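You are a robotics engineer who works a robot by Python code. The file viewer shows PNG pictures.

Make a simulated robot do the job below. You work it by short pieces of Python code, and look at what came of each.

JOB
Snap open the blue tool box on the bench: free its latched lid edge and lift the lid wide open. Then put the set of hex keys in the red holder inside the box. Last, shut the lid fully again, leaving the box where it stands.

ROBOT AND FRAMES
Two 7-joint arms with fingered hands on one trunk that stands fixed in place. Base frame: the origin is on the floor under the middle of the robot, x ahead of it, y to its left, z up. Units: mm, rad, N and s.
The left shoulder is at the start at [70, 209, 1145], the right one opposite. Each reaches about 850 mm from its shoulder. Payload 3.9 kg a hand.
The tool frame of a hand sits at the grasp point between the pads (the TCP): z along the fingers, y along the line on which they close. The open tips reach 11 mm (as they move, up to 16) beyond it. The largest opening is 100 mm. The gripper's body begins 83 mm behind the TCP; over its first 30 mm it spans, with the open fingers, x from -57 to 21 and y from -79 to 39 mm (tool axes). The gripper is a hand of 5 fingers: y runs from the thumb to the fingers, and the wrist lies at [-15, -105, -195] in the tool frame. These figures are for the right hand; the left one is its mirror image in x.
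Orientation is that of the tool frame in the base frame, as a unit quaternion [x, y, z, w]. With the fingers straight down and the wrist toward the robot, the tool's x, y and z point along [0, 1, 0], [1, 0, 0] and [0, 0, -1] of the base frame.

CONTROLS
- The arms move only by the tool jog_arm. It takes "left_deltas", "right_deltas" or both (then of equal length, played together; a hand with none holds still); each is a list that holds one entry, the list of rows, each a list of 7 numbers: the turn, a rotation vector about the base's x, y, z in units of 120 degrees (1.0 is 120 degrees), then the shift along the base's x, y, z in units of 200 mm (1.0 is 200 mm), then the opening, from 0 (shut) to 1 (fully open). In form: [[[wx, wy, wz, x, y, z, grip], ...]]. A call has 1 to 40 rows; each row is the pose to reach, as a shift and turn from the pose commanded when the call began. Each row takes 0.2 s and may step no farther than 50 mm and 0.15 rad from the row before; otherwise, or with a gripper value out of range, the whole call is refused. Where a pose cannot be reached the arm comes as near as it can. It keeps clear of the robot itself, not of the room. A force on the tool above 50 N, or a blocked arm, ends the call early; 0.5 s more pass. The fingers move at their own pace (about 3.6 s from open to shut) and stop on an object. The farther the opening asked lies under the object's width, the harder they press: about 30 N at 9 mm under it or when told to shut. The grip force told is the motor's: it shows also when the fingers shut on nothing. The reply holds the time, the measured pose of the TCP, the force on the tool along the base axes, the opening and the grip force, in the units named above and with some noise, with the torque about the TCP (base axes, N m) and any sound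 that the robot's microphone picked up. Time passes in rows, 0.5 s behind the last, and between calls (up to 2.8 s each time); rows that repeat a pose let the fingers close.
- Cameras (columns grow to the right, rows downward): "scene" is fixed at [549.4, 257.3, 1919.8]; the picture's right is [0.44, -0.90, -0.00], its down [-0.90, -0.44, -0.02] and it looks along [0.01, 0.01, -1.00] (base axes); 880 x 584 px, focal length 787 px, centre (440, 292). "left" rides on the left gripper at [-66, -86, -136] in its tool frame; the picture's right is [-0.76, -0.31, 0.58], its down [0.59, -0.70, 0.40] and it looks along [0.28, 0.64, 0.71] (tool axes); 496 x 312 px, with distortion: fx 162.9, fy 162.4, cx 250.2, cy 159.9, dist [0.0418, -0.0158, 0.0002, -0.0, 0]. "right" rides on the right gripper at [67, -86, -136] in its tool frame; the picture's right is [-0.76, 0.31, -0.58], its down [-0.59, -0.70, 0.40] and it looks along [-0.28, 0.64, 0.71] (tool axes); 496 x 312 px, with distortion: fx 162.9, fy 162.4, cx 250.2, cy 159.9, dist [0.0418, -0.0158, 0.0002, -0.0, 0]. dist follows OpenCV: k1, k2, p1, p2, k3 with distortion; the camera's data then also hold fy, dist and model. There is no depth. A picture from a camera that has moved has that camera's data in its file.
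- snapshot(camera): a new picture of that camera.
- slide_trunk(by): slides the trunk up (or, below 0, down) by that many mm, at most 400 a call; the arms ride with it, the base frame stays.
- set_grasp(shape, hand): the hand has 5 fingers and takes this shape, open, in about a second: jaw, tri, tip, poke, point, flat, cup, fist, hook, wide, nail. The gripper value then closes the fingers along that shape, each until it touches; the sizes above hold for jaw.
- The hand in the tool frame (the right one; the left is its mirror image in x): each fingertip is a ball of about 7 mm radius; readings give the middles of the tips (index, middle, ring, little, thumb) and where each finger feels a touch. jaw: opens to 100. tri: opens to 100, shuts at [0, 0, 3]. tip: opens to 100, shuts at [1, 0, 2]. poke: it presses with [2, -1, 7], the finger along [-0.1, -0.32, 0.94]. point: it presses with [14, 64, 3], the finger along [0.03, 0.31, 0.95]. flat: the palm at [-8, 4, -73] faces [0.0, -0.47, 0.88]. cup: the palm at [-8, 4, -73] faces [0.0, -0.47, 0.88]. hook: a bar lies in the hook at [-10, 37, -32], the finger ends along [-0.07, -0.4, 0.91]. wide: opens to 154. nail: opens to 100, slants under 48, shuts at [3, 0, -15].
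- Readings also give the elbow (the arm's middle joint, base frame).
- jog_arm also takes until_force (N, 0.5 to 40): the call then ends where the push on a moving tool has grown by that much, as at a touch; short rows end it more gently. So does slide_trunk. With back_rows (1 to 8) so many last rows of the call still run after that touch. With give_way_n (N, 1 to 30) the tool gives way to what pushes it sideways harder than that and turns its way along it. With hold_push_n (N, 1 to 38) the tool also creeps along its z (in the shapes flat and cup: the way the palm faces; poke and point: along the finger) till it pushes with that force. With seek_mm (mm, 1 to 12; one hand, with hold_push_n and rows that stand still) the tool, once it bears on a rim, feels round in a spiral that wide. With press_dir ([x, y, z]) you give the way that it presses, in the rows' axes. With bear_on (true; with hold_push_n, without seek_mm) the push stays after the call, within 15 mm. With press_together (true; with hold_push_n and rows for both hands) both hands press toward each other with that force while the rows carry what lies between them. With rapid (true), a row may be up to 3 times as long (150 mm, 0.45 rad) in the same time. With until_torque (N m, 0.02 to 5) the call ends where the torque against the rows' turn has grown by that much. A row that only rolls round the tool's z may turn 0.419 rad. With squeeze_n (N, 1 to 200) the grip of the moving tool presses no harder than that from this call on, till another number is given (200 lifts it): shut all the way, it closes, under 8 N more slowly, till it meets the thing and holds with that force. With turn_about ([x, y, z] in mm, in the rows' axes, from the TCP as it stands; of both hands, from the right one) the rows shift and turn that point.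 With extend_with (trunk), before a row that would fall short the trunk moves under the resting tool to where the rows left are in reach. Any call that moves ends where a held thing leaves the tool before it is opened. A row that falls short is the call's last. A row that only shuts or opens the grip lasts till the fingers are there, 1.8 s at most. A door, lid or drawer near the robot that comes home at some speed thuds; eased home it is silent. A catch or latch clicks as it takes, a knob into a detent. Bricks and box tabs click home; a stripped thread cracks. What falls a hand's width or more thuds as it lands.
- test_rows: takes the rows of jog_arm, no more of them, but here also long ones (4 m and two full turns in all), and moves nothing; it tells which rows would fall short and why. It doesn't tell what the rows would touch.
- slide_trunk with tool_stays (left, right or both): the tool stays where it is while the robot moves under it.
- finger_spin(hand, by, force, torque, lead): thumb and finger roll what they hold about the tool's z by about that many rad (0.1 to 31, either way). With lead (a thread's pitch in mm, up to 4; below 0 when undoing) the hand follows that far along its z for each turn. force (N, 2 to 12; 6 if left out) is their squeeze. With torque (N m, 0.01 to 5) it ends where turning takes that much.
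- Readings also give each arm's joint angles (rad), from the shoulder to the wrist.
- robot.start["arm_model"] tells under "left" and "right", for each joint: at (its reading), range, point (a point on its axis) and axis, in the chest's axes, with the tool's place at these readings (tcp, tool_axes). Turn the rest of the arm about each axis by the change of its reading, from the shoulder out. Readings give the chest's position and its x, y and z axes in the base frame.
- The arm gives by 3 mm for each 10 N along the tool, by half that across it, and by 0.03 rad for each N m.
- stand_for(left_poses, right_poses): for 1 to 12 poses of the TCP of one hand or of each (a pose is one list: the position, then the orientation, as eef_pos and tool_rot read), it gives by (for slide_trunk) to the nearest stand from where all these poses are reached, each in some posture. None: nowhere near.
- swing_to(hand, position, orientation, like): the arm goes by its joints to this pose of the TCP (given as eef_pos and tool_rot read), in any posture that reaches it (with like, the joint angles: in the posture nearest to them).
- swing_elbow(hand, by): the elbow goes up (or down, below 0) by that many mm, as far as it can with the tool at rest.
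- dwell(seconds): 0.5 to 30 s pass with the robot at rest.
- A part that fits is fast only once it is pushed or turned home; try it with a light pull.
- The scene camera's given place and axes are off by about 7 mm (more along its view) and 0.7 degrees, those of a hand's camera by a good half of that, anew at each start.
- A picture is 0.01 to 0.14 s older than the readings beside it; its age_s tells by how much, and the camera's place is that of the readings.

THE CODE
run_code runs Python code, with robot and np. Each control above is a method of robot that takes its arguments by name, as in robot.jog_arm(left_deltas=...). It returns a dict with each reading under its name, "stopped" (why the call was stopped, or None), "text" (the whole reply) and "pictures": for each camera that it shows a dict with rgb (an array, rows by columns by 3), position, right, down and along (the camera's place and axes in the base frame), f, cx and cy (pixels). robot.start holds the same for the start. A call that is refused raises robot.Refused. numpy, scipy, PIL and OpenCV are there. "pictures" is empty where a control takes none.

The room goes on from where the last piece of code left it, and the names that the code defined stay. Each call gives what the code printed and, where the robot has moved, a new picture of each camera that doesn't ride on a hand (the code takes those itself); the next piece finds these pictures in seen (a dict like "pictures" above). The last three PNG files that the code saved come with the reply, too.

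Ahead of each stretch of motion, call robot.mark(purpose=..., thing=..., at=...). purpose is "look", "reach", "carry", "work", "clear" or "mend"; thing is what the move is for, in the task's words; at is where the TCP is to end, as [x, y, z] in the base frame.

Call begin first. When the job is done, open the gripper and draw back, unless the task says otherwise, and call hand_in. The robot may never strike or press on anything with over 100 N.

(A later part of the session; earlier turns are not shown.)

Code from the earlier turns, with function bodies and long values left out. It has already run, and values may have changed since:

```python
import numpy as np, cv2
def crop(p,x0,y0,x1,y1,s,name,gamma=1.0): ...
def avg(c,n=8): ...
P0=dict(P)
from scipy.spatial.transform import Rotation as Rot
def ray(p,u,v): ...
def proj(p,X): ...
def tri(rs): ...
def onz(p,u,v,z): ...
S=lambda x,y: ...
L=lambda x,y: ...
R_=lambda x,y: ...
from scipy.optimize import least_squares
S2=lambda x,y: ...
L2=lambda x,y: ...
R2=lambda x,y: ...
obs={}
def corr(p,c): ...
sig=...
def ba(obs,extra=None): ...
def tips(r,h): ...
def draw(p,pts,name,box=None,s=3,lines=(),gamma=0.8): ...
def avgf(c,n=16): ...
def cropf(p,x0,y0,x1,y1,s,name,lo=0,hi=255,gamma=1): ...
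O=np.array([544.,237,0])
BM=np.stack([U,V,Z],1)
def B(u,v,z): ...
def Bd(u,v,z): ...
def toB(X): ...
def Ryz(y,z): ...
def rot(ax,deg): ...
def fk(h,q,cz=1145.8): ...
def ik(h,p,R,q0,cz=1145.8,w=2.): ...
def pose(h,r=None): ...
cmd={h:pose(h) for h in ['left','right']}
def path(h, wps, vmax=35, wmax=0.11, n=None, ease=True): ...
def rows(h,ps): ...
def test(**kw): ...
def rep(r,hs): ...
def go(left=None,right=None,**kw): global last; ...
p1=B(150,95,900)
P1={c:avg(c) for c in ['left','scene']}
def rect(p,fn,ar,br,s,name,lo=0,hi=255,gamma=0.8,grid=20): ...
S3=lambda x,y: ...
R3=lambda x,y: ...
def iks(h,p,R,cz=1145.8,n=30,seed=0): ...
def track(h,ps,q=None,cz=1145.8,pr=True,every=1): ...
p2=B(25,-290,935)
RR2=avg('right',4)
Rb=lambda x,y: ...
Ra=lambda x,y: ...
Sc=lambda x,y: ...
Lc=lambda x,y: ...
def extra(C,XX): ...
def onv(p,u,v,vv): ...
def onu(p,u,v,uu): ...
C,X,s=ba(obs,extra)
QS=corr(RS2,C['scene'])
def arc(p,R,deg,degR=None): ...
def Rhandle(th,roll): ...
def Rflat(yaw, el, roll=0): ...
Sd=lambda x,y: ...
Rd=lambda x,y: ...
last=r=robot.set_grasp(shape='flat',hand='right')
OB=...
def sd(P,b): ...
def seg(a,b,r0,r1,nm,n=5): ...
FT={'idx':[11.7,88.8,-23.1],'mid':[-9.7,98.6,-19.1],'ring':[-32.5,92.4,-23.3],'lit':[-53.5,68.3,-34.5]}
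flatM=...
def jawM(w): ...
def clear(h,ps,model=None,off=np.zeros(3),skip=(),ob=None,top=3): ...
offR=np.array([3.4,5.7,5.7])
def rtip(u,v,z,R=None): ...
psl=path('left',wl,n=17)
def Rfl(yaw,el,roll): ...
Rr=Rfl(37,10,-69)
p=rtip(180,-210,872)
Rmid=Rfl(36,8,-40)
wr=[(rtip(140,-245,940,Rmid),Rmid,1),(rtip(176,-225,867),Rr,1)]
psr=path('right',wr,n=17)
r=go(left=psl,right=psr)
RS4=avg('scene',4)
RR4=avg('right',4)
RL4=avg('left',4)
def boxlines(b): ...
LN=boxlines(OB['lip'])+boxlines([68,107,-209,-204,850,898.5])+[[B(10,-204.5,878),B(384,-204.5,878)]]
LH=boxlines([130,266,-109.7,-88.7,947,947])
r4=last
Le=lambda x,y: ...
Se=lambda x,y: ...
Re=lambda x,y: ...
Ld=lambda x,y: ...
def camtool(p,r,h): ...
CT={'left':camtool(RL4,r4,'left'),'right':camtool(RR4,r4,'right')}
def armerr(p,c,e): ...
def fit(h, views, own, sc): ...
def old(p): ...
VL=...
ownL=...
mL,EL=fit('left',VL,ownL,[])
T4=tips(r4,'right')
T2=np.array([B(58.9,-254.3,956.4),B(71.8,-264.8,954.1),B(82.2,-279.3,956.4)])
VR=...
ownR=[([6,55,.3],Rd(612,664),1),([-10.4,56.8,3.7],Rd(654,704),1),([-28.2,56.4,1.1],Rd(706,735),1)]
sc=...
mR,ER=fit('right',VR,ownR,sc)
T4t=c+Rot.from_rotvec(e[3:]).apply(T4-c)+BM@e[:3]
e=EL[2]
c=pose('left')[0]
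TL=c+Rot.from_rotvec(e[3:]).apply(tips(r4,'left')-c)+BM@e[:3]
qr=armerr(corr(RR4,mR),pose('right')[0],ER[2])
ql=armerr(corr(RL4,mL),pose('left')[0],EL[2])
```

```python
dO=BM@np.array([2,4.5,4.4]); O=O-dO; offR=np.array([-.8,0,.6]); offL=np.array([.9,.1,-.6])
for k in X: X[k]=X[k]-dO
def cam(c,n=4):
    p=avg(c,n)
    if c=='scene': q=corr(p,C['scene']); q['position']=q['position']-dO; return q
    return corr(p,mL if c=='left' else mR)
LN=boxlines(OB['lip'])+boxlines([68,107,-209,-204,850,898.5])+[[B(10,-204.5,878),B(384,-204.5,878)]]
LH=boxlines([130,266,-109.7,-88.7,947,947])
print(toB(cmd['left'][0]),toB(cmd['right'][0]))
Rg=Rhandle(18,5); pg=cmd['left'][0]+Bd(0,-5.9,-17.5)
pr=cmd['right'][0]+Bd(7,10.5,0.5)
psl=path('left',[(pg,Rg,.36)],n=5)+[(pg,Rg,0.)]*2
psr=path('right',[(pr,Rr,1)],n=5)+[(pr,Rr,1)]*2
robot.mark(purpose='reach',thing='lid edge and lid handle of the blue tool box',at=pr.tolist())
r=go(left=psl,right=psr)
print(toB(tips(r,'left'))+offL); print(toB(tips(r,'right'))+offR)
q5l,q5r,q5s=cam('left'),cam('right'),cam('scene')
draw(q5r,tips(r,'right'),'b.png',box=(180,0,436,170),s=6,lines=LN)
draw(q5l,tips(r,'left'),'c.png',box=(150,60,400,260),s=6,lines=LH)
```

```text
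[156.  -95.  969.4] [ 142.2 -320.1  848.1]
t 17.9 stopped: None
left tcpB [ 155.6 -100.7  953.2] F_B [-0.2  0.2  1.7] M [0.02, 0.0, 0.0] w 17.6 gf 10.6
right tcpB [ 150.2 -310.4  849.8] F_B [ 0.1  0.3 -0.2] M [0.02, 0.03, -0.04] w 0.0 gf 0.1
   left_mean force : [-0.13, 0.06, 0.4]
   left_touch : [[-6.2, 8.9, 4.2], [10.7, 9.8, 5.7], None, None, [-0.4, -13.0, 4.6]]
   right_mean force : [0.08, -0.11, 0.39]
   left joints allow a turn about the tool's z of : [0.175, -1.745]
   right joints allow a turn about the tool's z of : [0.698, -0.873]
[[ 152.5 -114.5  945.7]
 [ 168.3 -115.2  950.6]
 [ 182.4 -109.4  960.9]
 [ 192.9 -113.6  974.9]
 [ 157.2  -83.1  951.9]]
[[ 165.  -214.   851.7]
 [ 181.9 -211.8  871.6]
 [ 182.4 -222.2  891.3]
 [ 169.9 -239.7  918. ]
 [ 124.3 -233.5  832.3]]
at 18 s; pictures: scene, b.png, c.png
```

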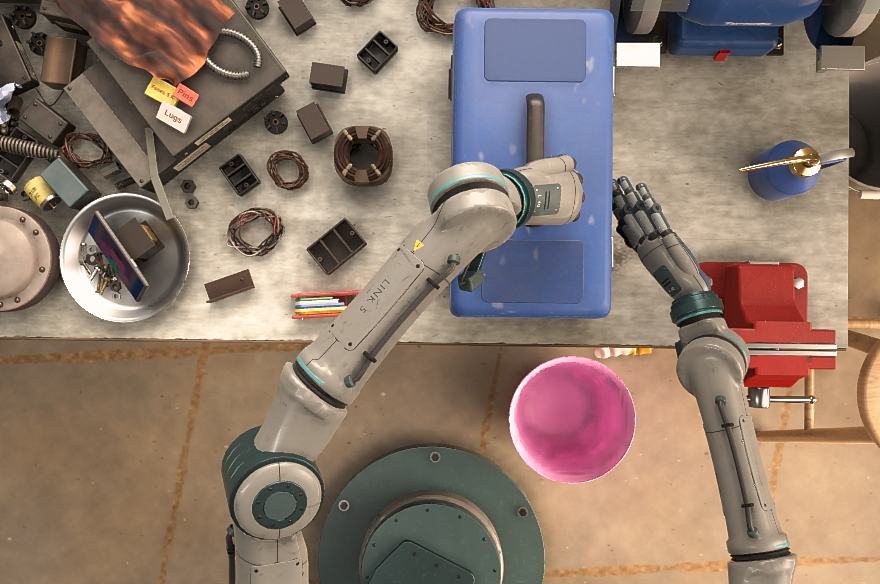

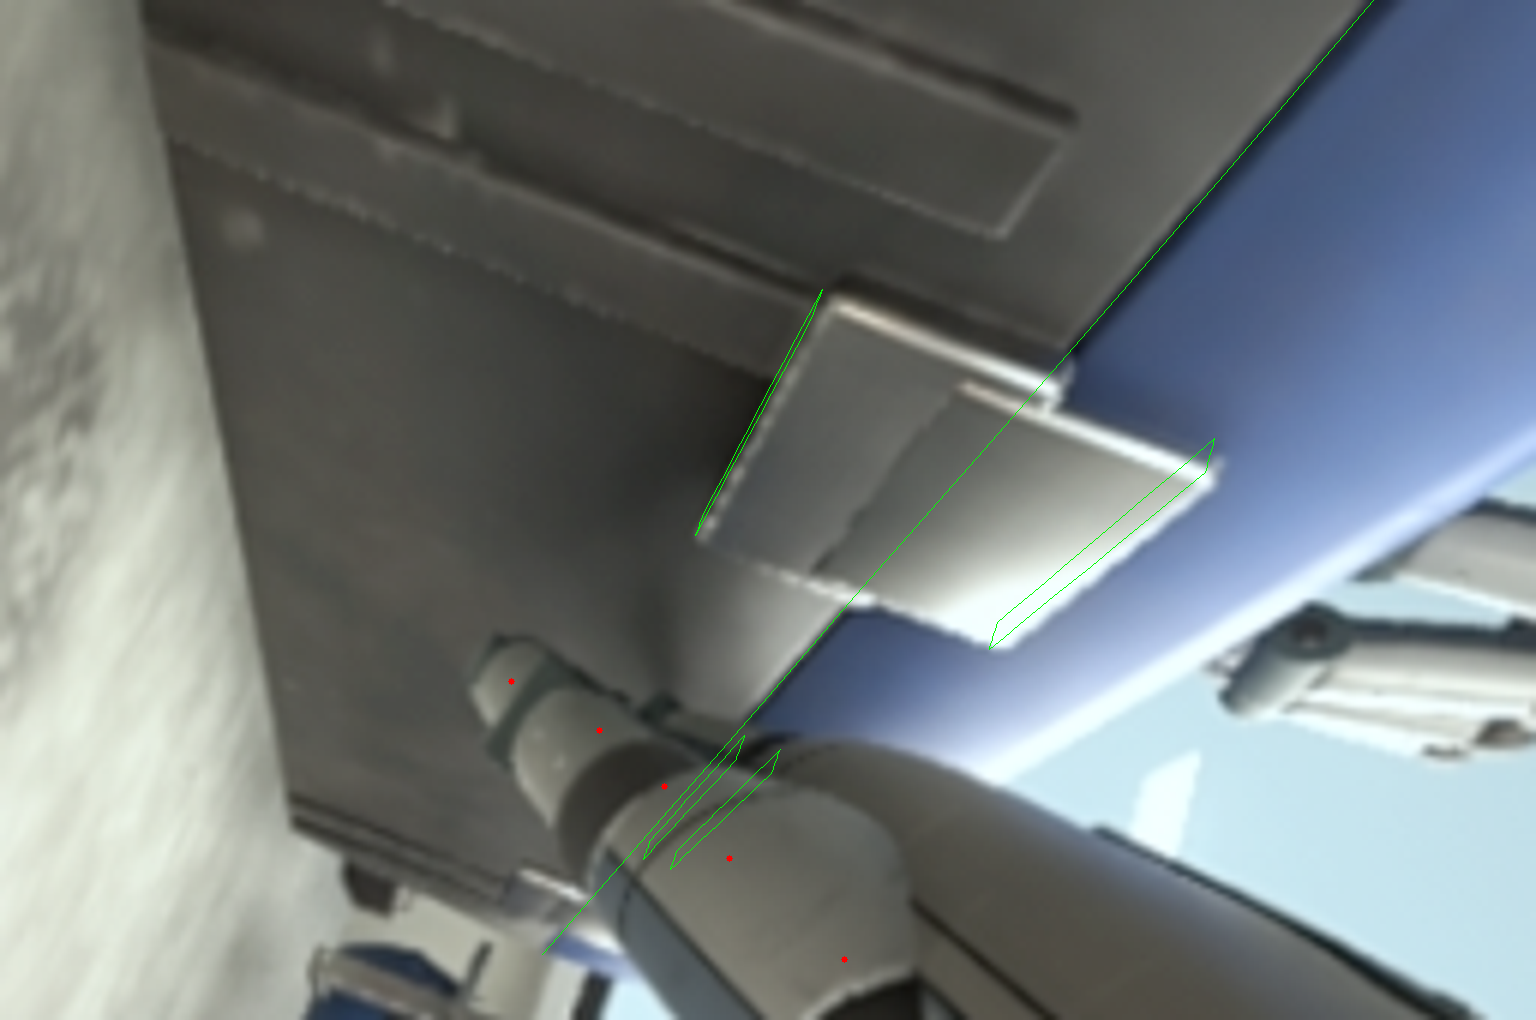

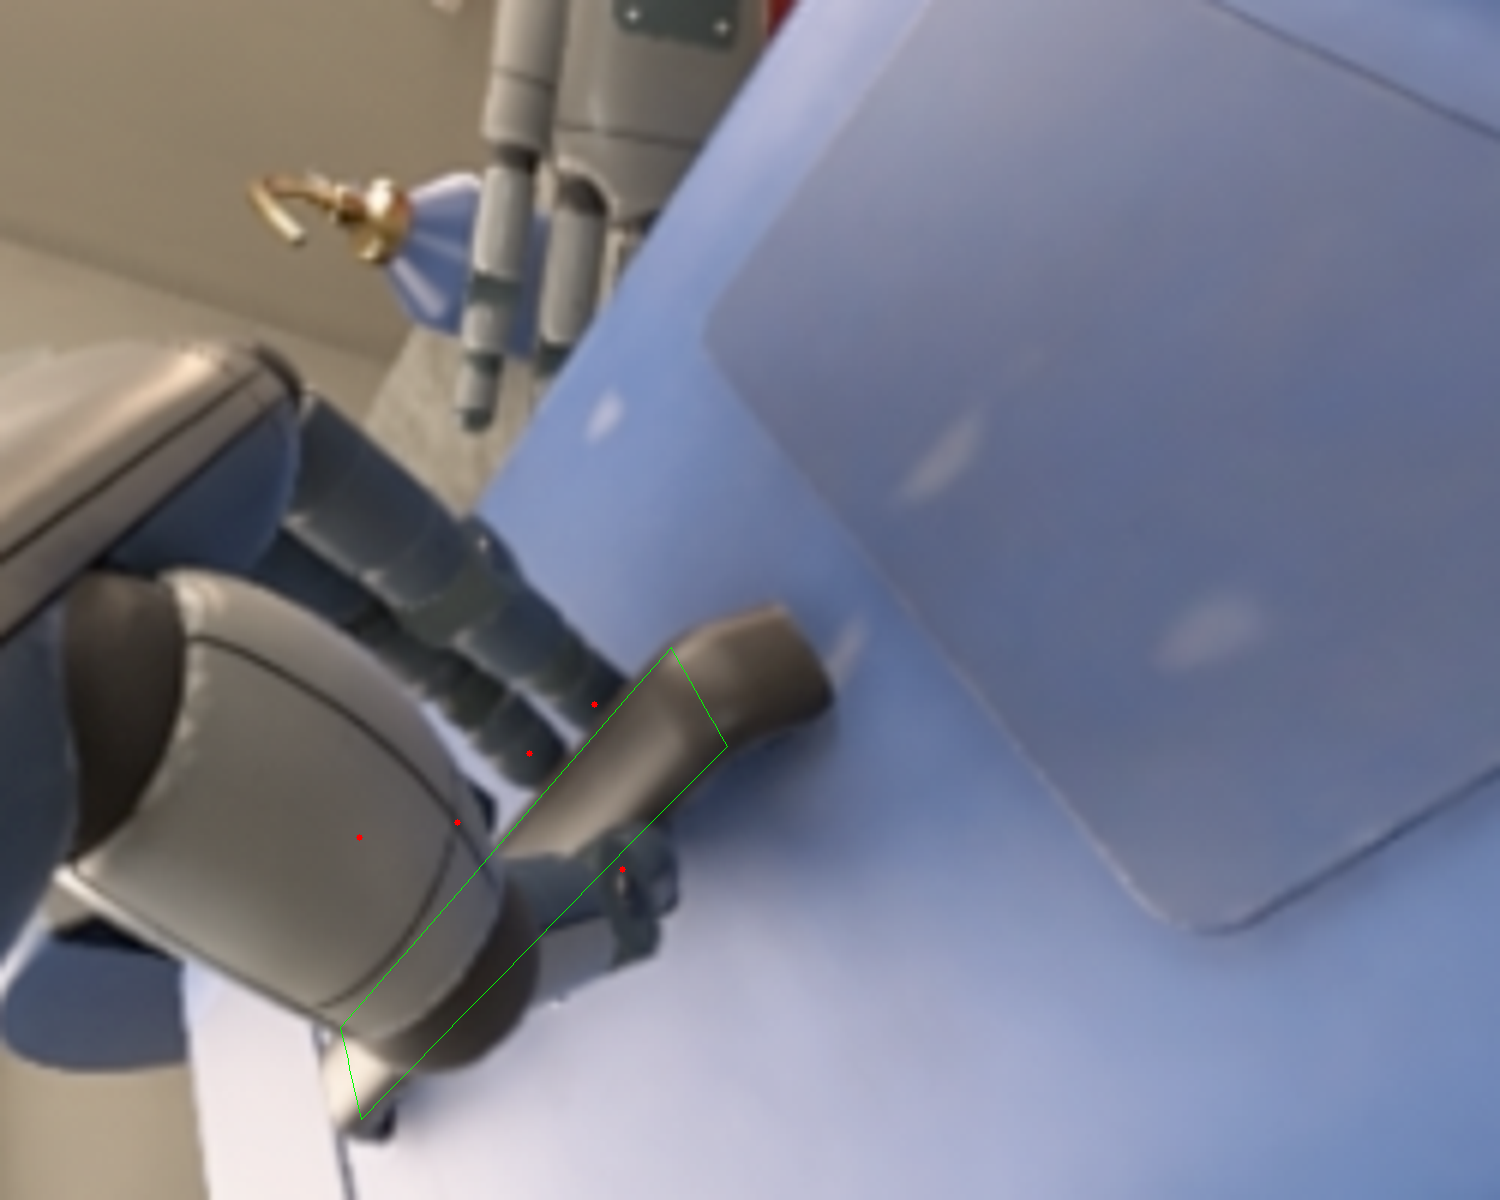

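```python
print(r['left_fingertips'])
Rl=pose('left')[1]
for a,b in zip(r['left_fingertips'],r['left_touch']):
    if b: print(Rl.apply(np.array(b)-a)@BM, toB(pose('left')[0]+Rl.apply(b)))
print((Rl*Rg.inv()).as_rotvec()@BM*57.3)
pg2=pg+Bd(0,1,-3.5)
ps=[(*arc(pg2,Rg,a,a-max(0,a-75)*.4),0) for a in range(0,116,5)]
t=test(left=ps)
clear('left',ps[14:],jawM(20),skip=('box','handle'))
```

```text
[[-5.5, 14.4, 4.1], [11.1, 14.6, 4.3], [27.4, 7.8, -0.6], [41.9, 10.7, -10.9], [-0.2, -17.4, 2.3]]
[-0.6  5.5  0.2] [ 151.  -109.   946.5]
[ 0.1  4.9 -1. ] [ 167.5 -110.4  950.2]
[ 0.5 -4.2 -2.6] [156.8 -87.4 949.9]
[ 0.1 -0.  -0.3]
every row is in reach
left fingertips at the last pose, as now bent (base frame): [[632.0, 397.0, 952.0], [644.0, 409.0, 951.0], [653.0, 423.0, 945.0], [656.0, 442.0, 947.0], [636.0, 401.0, 920.0]]
0 [ 156.    36.2 1000. ] [(123, 'pc', 'wrist'), (153, 'pan', 'wrist'), (163, 'wire', 'wrist')]
1 [156.   46.8 996.8] [(103, 'pc', 'wrist'), (131, 'pan', 'wrist'), (141, 'wire', 'wrist')]
2 [156.   57.1 992.7] [(90, 'pc', 'wrist'), (114, 'pan', 'wrist'), (126, 'wire', 'wrist')]
3 [156.   67.  987.7] [(77, 'pc', 'wrist'), (98, 'pan', 'wrist'), (110, 'wire', 'wrist')]
4 [156.   76.4 981.9] [(63, 'pc', 'wrist'), (83, 'pan', 'wrist'), (93, 'wire', 'wrist')]
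5 [156.   85.3 975.3] [(50, 'pc', 'wrist'), (68, 'pan', 'wrist'), (76, 'wire', 'wrist')]
6 [156.   93.5 967.9] [(39, 'pc', 'wrist'), (56, 'pan', 'wrist'), (58, 'wire', 'wrist')]
7 [156.  101.1 959.8] [(30, 'pc', 'wrist'), (40, 'wire', 'wrist'), (47, 'pan', 'wrist')]
8 [156.  108.  951.2] [(21, 'wire', 'wrist'), (24, 'pc', 'wrist'), (41, 'bench', 'wrist')]
9 [156.  114.  941.9] [(2, 'wire', 'wrist'), (22, 'bench', 'wrist'), (23, 'pc', 'wrist')]
at 18 s; pictures: scene
```

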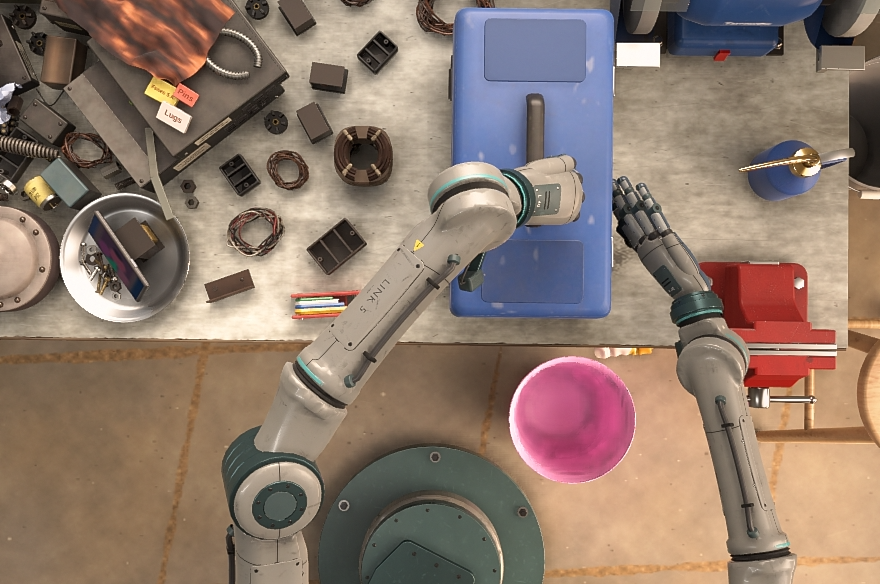

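```python
Rg=Rhandle(18,4); pg2=pg+Bd(0,.5,-4.2)
pr2=cmd['right'][0]+Bd(0,3,-0.5)
psl=[(pg,cmd['left'][1],.25),(pg2,Rg,.25),(pg2,Rg,.25),(pg2,Rg,0.),(pg2,Rg,0.),(pg2,Rg,0.)]
psr=path('right',[(pr2,Rr,1)],n=3)+[(pr2,Rr,1)]*3
robot.mark(purpose='reach',thing='lid edge and lid handle of the blue tool box',at=pg2.tolist())
r=go(left=psl,right=psr)
def touch(h,r):
    R=pose(h,r)[1]
    for a,b in zip(r[h+'_fingertips'],r.get(h+'_touch',[])):
        if b: print(' ',h,'normal',R.apply(np.array(b)-a)@BM,'at',toB(pose(h,r)[0]+R.apply(b)))
touch('left',r); touch('right',r)
print(toB(tips(r,'left'))+offL); print(toB(tips(r,'right'))+offR)
```

```text
t 20.6 stopped: None
left tcpB [156.5 -98.6 948.5] F_B [ 0.9 -0.2  0. ] M [0.0, -0.04, -0.03] w 10.1 gf 30.4
right tcpB [ 150.  -307.4  849.2] F_B [ 0.1 -0.6  0.7] M [-0.01, 0.01, 0.04] w 0.0 gf 0.0
   left_mean force : [0.1, 0.11, 1.13]
   left_touch : [[-7.3, 12.0, 3.5], [11.7, 8.7, 3.6], [26.2, 7.9, 6.0], None, [0.2, -13.0, 2.3]]
   right_mean force : [0.15, -0.26, -0.07]
   left joints allow a turn about the tool's z of : [0.175, -1.745]
   right joints allow a turn about the tool's z of : [0.698, -0.873]
  left normal [1.1 0.7 0.4] at [ 150.6 -110.1  942. ]
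  left normal [0.4 5.8 1.3] at [ 168.7 -107.3  948.1]
  left normal [ 0.2  1.3 -5.9] at [ 183.2 -106.7  950.3]
  left normal [ 0.6 -3.7  0.4] at [157.4 -85.5 947.3]
[[ 150.3 -110.7  941. ]
 [ 169.2 -113.   946.2]
 [ 183.9 -108.   955.6]
 [ 193.6 -109.3  971.1]
 [ 157.7  -81.6  946.4]]
[[ 164.8 -211.   851.1]
 [ 181.7 -208.8  871. ]
 [ 182.2 -219.2  890.7]
 [ 169.6 -236.7  917.4]
 [ 124.1 -230.6  831.7]]
at 21 s; pictures: scene
```

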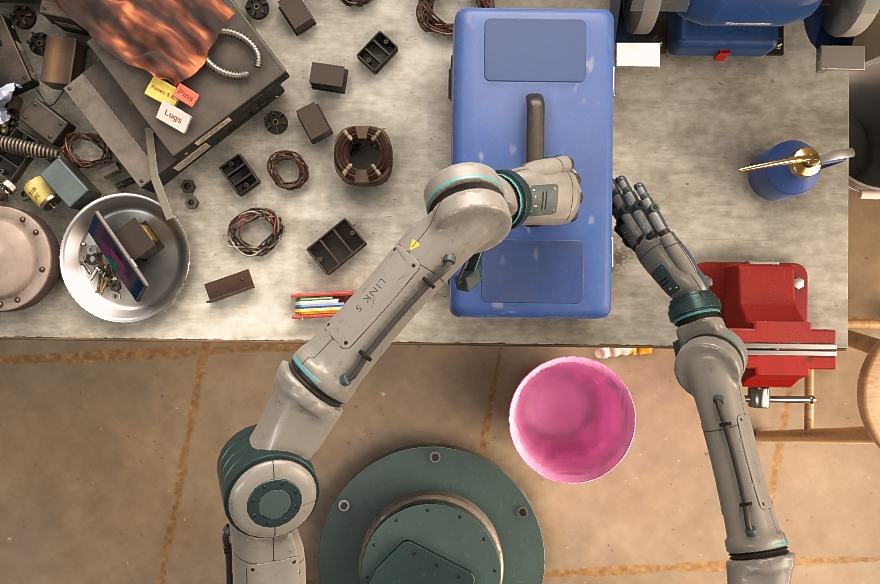

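```python
pG,RG=cmd['left']
pr3=cmd['right'][0]+Bd(0,1.2,5.5)
an=[0,0,.6,1.3,2.1,3,4,5]
psl=[(*arc(pG,RG,a),0.) for a in an]
psr=[(cmd['right'][0]+Bd(0,1.2,2),Rr,1)]+[(pr3+Bd(0,0,214*np.sin(np.radians(a))),Rr,1) for a in an[1:]]
robot.mark(purpose='work',thing='latched lid edge of the blue tool box',at=psr[-1][0].tolist())
r=go(left=psl,right=psr,until_force=25)
touch('left',r); touch('right',r)
print(toB(tips(r,'right'))+offR)
q6l,q6r=cam('left'),cam('right')
draw(q6r,tips(r,'right'),'b.png',box=(180,0,436,170),s=6,lines=LN)
draw(q6l,tips(r,'left'),'c.png',box=(150,60,400,260),s=5)
```

```text
t 22.7 stopped: None
left tcpB [155.3 -94.6 956.7] F_B [ 1.9 -1.9  1.2] M [0.07, -0.03, -0.03] w 9.3 gf 29.8
right tcpB [ 151.6 -306.1  872.1] F_B [-0.4 -2.4 -3.3] M [-0.15, -0.03, -0.02] w 0.0 gf 0.0
   left_touch : [[-8.2, 10.4, 1.9], [11.7, 9.3, 4.0], [25.8, 8.5, 5.8], None, [-0.4, -11.4, 1.6]]
   right_touch : [None, [-14.9, 103.4, -28.9], None, None, None]
   left joints allow a turn about the tool's z of : [0.349, -1.571]
   right joints allow a turn about the tool's z of : [2.094, -0.873]
  left normal [-1.5  3.2  1.8] at [ 148.  -105.   952.5]
  left normal [-0.4  5.   0.6] at [ 167.6 -103.9  956.6]
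  left normal [-0.3  0.2 -5.9] at [ 181.6 -103.1  959.2]
  left normal [-0.2 -5.3  1.2] at [155.5 -83.2 954.9]
  right normal [-3.5  4.6  5.9] at [ 180.5 -204.9  898.3]
[[ 166.4 -209.6  873.7]
 [ 183.2 -209.5  893. ]
 [ 183.9 -217.7  913.2]
 [ 171.4 -235.1  940. ]
 [ 125.6 -229.2  854.4]]
at 23 s; pictures: scene, b.png, c.png
```

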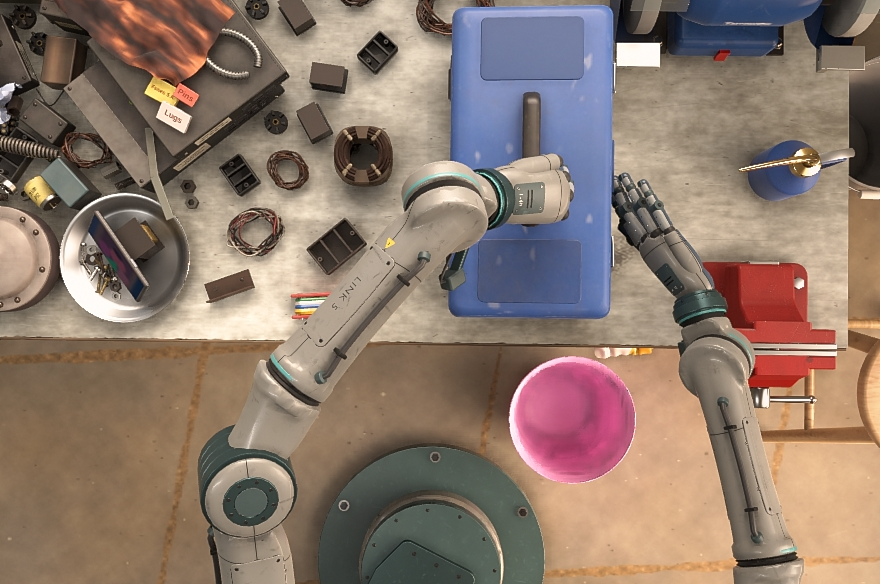

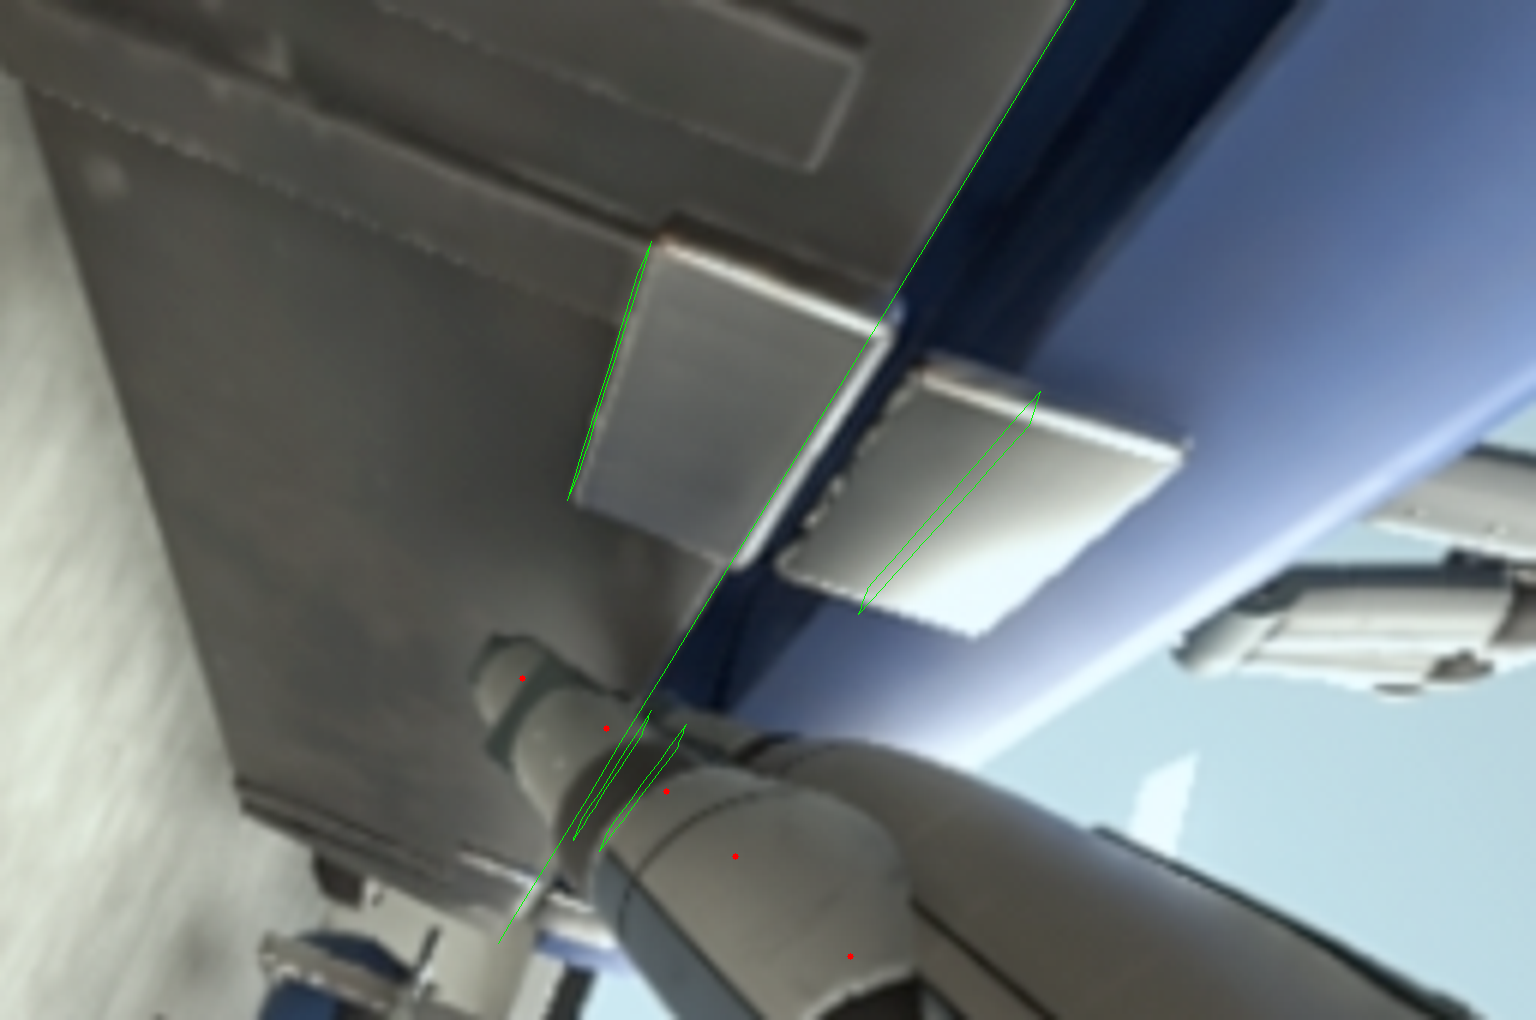

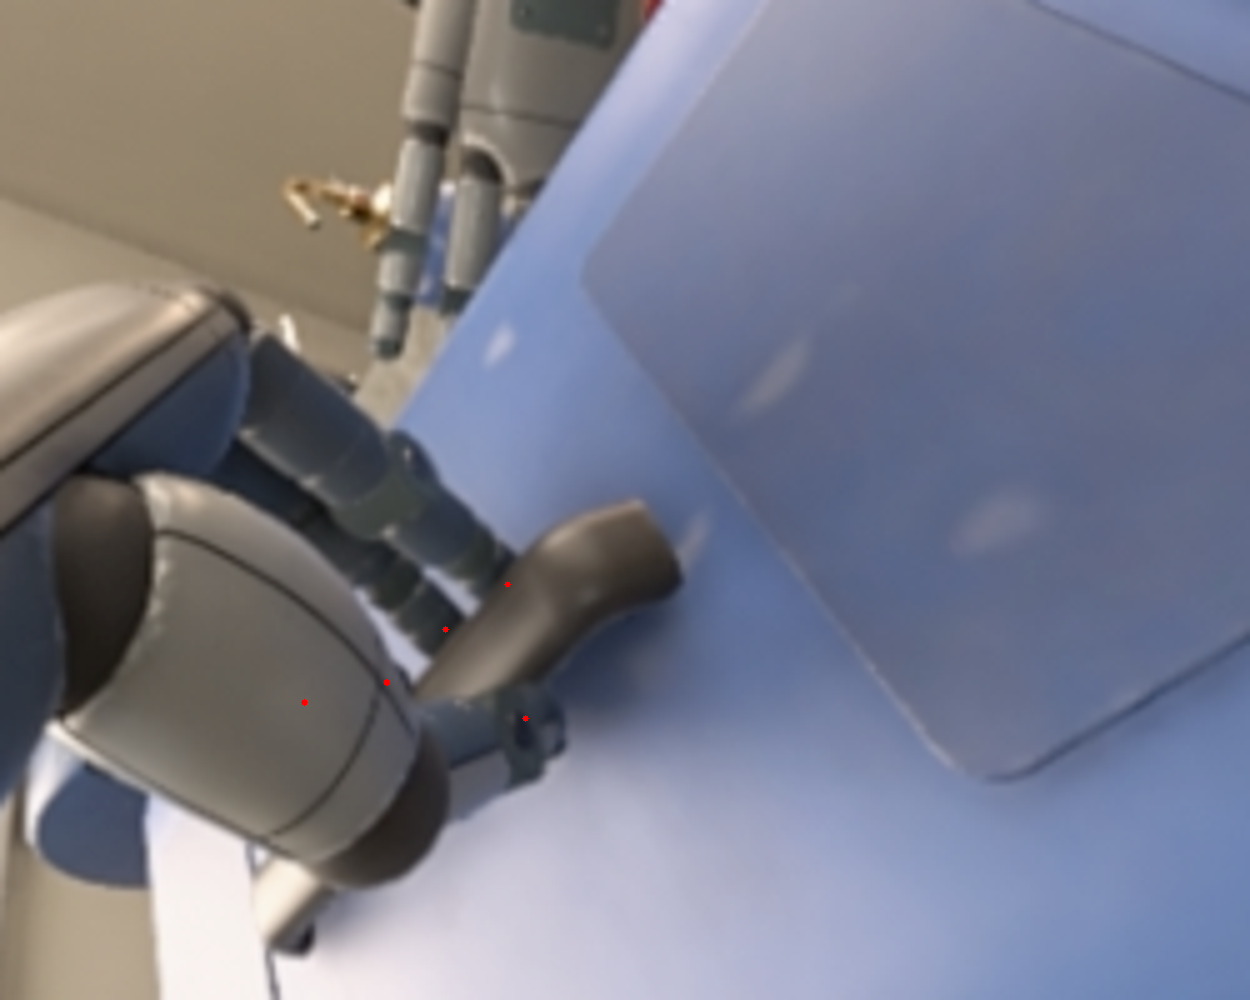

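```python
HV,HZ=4.4,877.5
def ease(n,a=.22):
    t=np.arange(1,n+1)/n
    return np.where(t<a,t*t/(2*a),np.where(t>1-a,1-a-(1-t)**2/(2*a),t-a/2))/(1-a)
n=16
psl=[(*arc(pG,RG,a),0.) for a in 5+80*ease(n)]
Rrest=Rfl(38,0,-10)
wr=[(cmd['right'][0]+Bd(-14,-18,10),Rr,1),(rtip(128,-252,950,Rmid),Rmid,1),(rtip(75,-262,995,Rrest),Rrest,1)]
psr=path('right',wr,n=n)
clear('right',psr[::2],flatM,offR,skip=('lip',))
t=robot.test_rows(left_deltas=rows('left',psl),right_deltas=rows('right',psr)); print(t['text'][:100])
if 'every row' in t['text']:
    robot.mark(purpose='work',thing='lid of the blue tool box',at=psl[-1][0].tolist())
    r=go(left=psl,right=psr); touch('left',r)
    q7l,q7r,q7s=cam('left'),cam('right'),cam('scene')
    draw(q7r,[],'b.png',s=3,lines=LN)
    draw(q7l,[],'c.png',s=3)
    draw(q7s,[],'a.png',box=(200,0,660,360),s=3.5,gamma=.6)
```

```text
0 [ 146.7 -308.9  874. ] [(4, 'box', 'mid'), (20, 'latch', 'thumb'), (26, 'jaw', 'cam')]
1 [ 131.  -325.8  884.9] [(10, 'jaw', 'cam'), (21, 'box', 'mid'), (32, 'latch', 'idx')]
2 [ 111.5 -331.5  894.6] [(20, 'jaw', 'cam'), (30, 'box', 'mid'), (32, 'latch', 'idx')]
3 [  92.  -330.6  901.5] [(34, 'box', 'idx'), (36, 'latch', 'thumb'), (51, 'jaw', 'cam')]
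4 [  72.2 -327.6  909.2] [(37, 'box', 'idx'), (46, 'latch', 'thumb'), (78, 'jaw', 'cam')]
5 [  51.1 -323.2  917.5] [(43, 'box', 'thumb'), (66, 'latch', 'thumb'), (89, 'jaw', 'thenar')]
6 [  29.5 -316.8  925.4] [(54, 'box', 'thumb'), (84, 'latch', 'idx'), (98, 'jaw', 'thenar')]
7 [  16.7 -311.9  930. ] [(61, 'box', 'thumb'), (93, 'latch', 'idx'), (102, 'jaw', 'thenar')]
every row is in reach
left fingertips at the last pose, as now bent (base frame): [[653.0, 349.0, 99
t 26.7 stopped: None
left tcpB [155.2  70.1 992.2] F_B [0.9 4.7 5.5] M [0.05, -0.17, 0.1] w 11.6 gf 29.6
right tcpB [  15.1 -311.5  929.4] F_B [-0.1 -0.2  0.6] M [-0.01, 0.01, 0.02] w 0.0 gf 0.0
   left_touch : [[-5.0, 10.3, 1.5], [9.8, 10.2, 5.2], [27.4, 7.8, 6.4], None, [0.2, -12.2, 2.2]]
   left joints allow a turn about the tool's z of : [0.698, -1.222]
   right joints allow a turn about the tool's z of : [3.142, -0.873]
  left normal [ 0.1  1.6 -3.5] at [ 150.8   65.5 1001.9]
  left normal [ 0.4 -0.8 -5.5] at [ 166.1   66.7 1002.1]
  left normal [ 3.1 -5.7 -2.7] at [ 183.1   71.5 1000.7]
  left normal [ 1.1 -1.3  3.6] at [156.3  69.9 979.8]
at 27 s; pictures: scene, b.png, c.png, a.png
```

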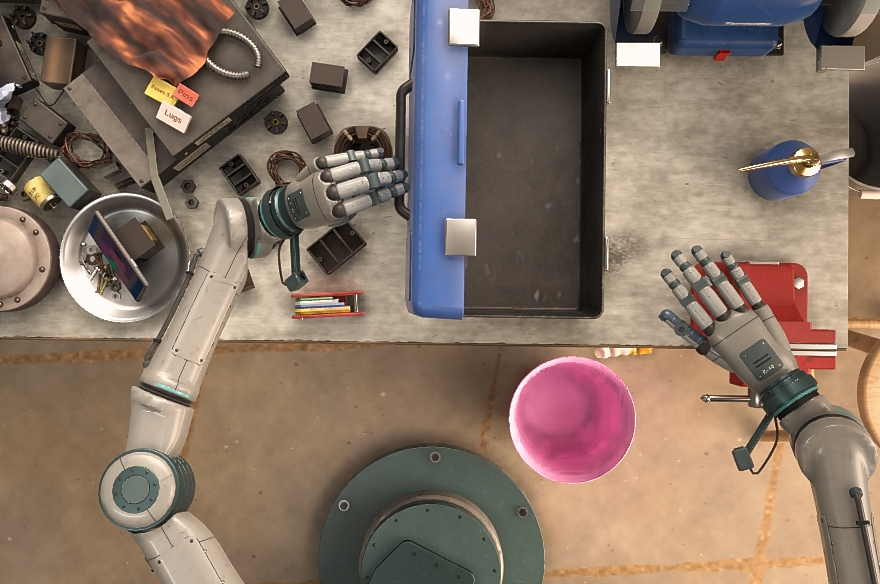

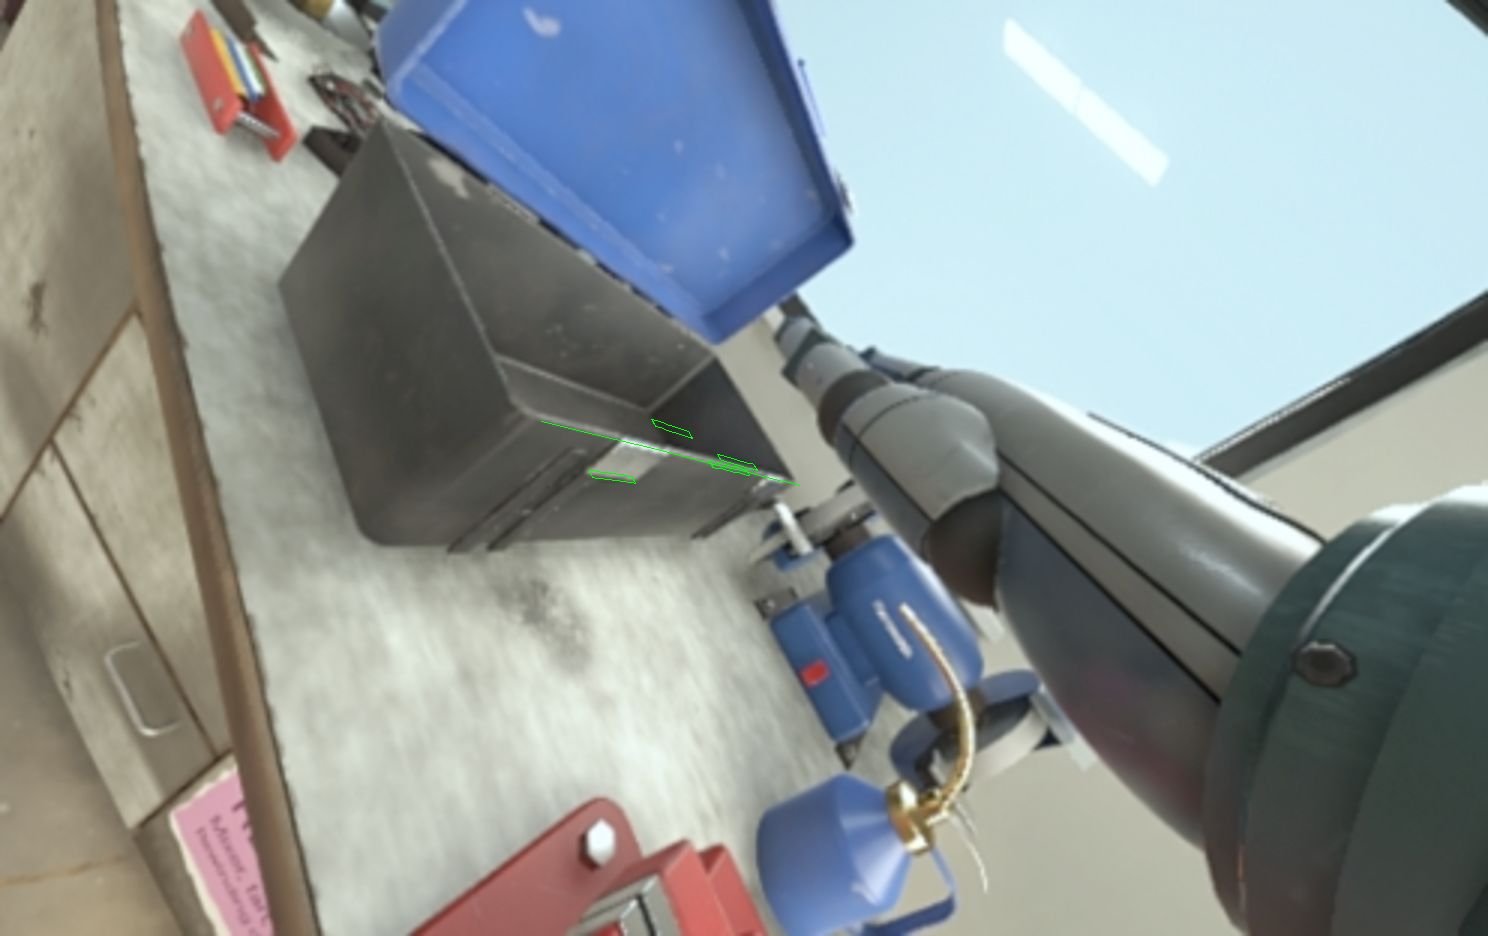

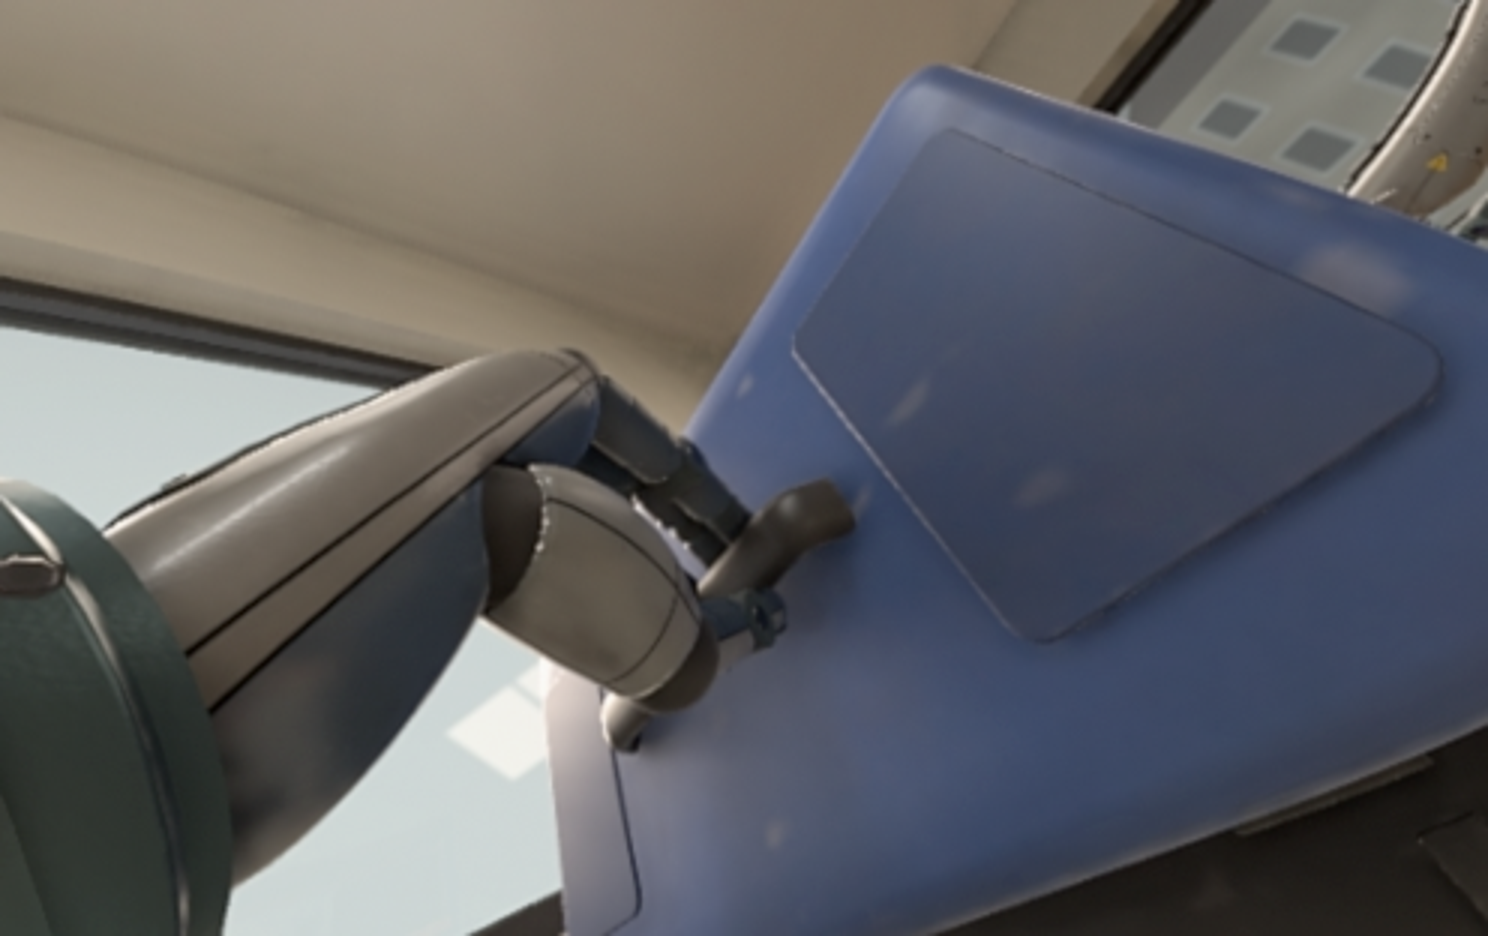

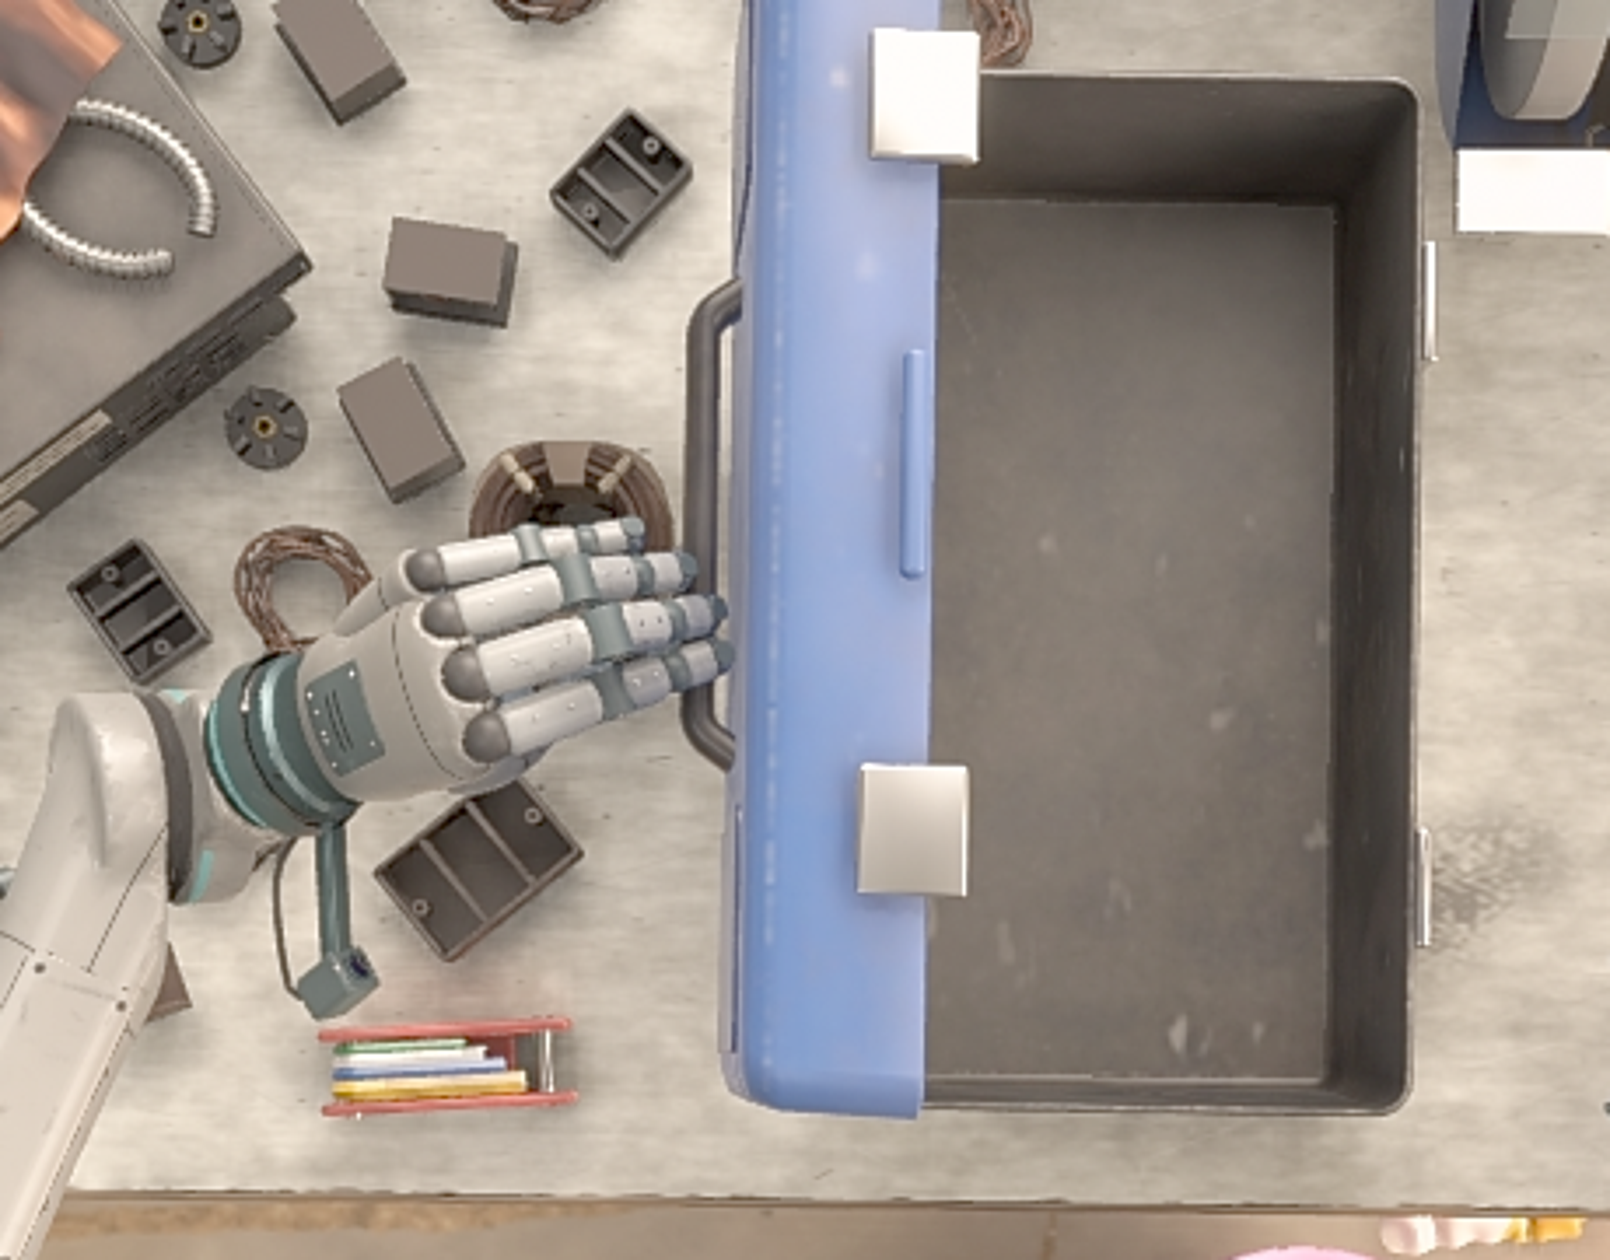

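```python
pG1=pG+Bd(0,-.9,.6)
def hr(a): return a if a<=85 else 85+.45*(a-85)
an=np.arange(87,111,2.)
psl=[(*arc(pG1,RG,a,hr(a)),0.) for a in an]
clear('left',psl[::3]+psl[-1:],jawM(20),skip=('box','handle'))
robot.mark(purpose='work',thing='lid of the blue tool box',at=psl[-1][0].tolist())
r=go(left=psl,until_force=6,squeeze_n=14); touch('left',r)
def lidang(p):
    a=toB(p)[1:]-[HV,HZ]; b=toB(pG)[1:]-[HV,HZ]
    return np.degrees(np.arctan2(a[1],-a[0])-np.arctan2(b[1],-b[0])),np.linalg.norm(a)-np.linalg.norm(b)
print(lidang(pose('left')[0]))
q8l,q8r,q8s=cam('left'),cam('right'),cam('scene')
draw(q8r,[],'b.png',s=2,lines=LN)
draw(q8l,[],'c.png',s=2)
```

```text
0 [156.   69.6 986.8] [(59, 'pc', 'wrist'), (88, 'pan', 'wrist'), (88, 'wire', 'wrist')]
1 [156.   80.6 979.3] [(47, 'pc', 'wrist'), (71, 'wire', 'wrist'), (73, 'pan', 'wrist')]
2 [156.   90.9 970.8] [(36, 'pc', 'wrist'), (53, 'wire', 'wrist'), (60, 'pan', 'wrist')]
3 [156.  100.1 961.3] [(28, 'pc', 'wrist'), (34, 'wire', 'wrist'), (50, 'pan', 'wrist')]
4 [156.  105.8 954.4] [(21, 'wire', 'wrist'), (24, 'pc', 'wrist'), (41, 'bench', 'wrist')]
t 27.8 stopped: stopped in row 3 (left hand): the force on the tool changed by as much as was asked; the commanded pose now lies on the row's line, as far along as the tool got
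left tcpB [156.5  71.5 989.4] F_B [-1.5  3.1  2.5] M [-0.06, -0.05, 0.0] w 12.0 gf 16.2
   left_touch : [[-6.3, 12.5, 4.0], [11.3, 9.9, 4.4], [25.0, 6.6, 5.3], None, [0.2, -11.6, 2.3]]
   left joints allow a turn about the tool's z of : [0.698, -1.222]
   stopped in row 3 (left hand) : the force on the tool changed by as much as was asked; the commanded pose now lies on the row's line, as far along as the tool got
  left normal [ 0.1  0.8 -1.6] at [ 151.6   64.1 1000.9]
  left normal [ 1.  -0.3 -4.7] at [168.5  69.4 999.2]
  left normal [ 1.5 -5.8 -1.6] at [181.9  73.2 996.6]
  left normal [ 0.2 -0.3  5.4] at [157.5  71.1 977.6]
(np.float64(87.14964714022673), np.float64(4.360222522159404))
at 28 s; pictures: scene, b.png, c.png
```

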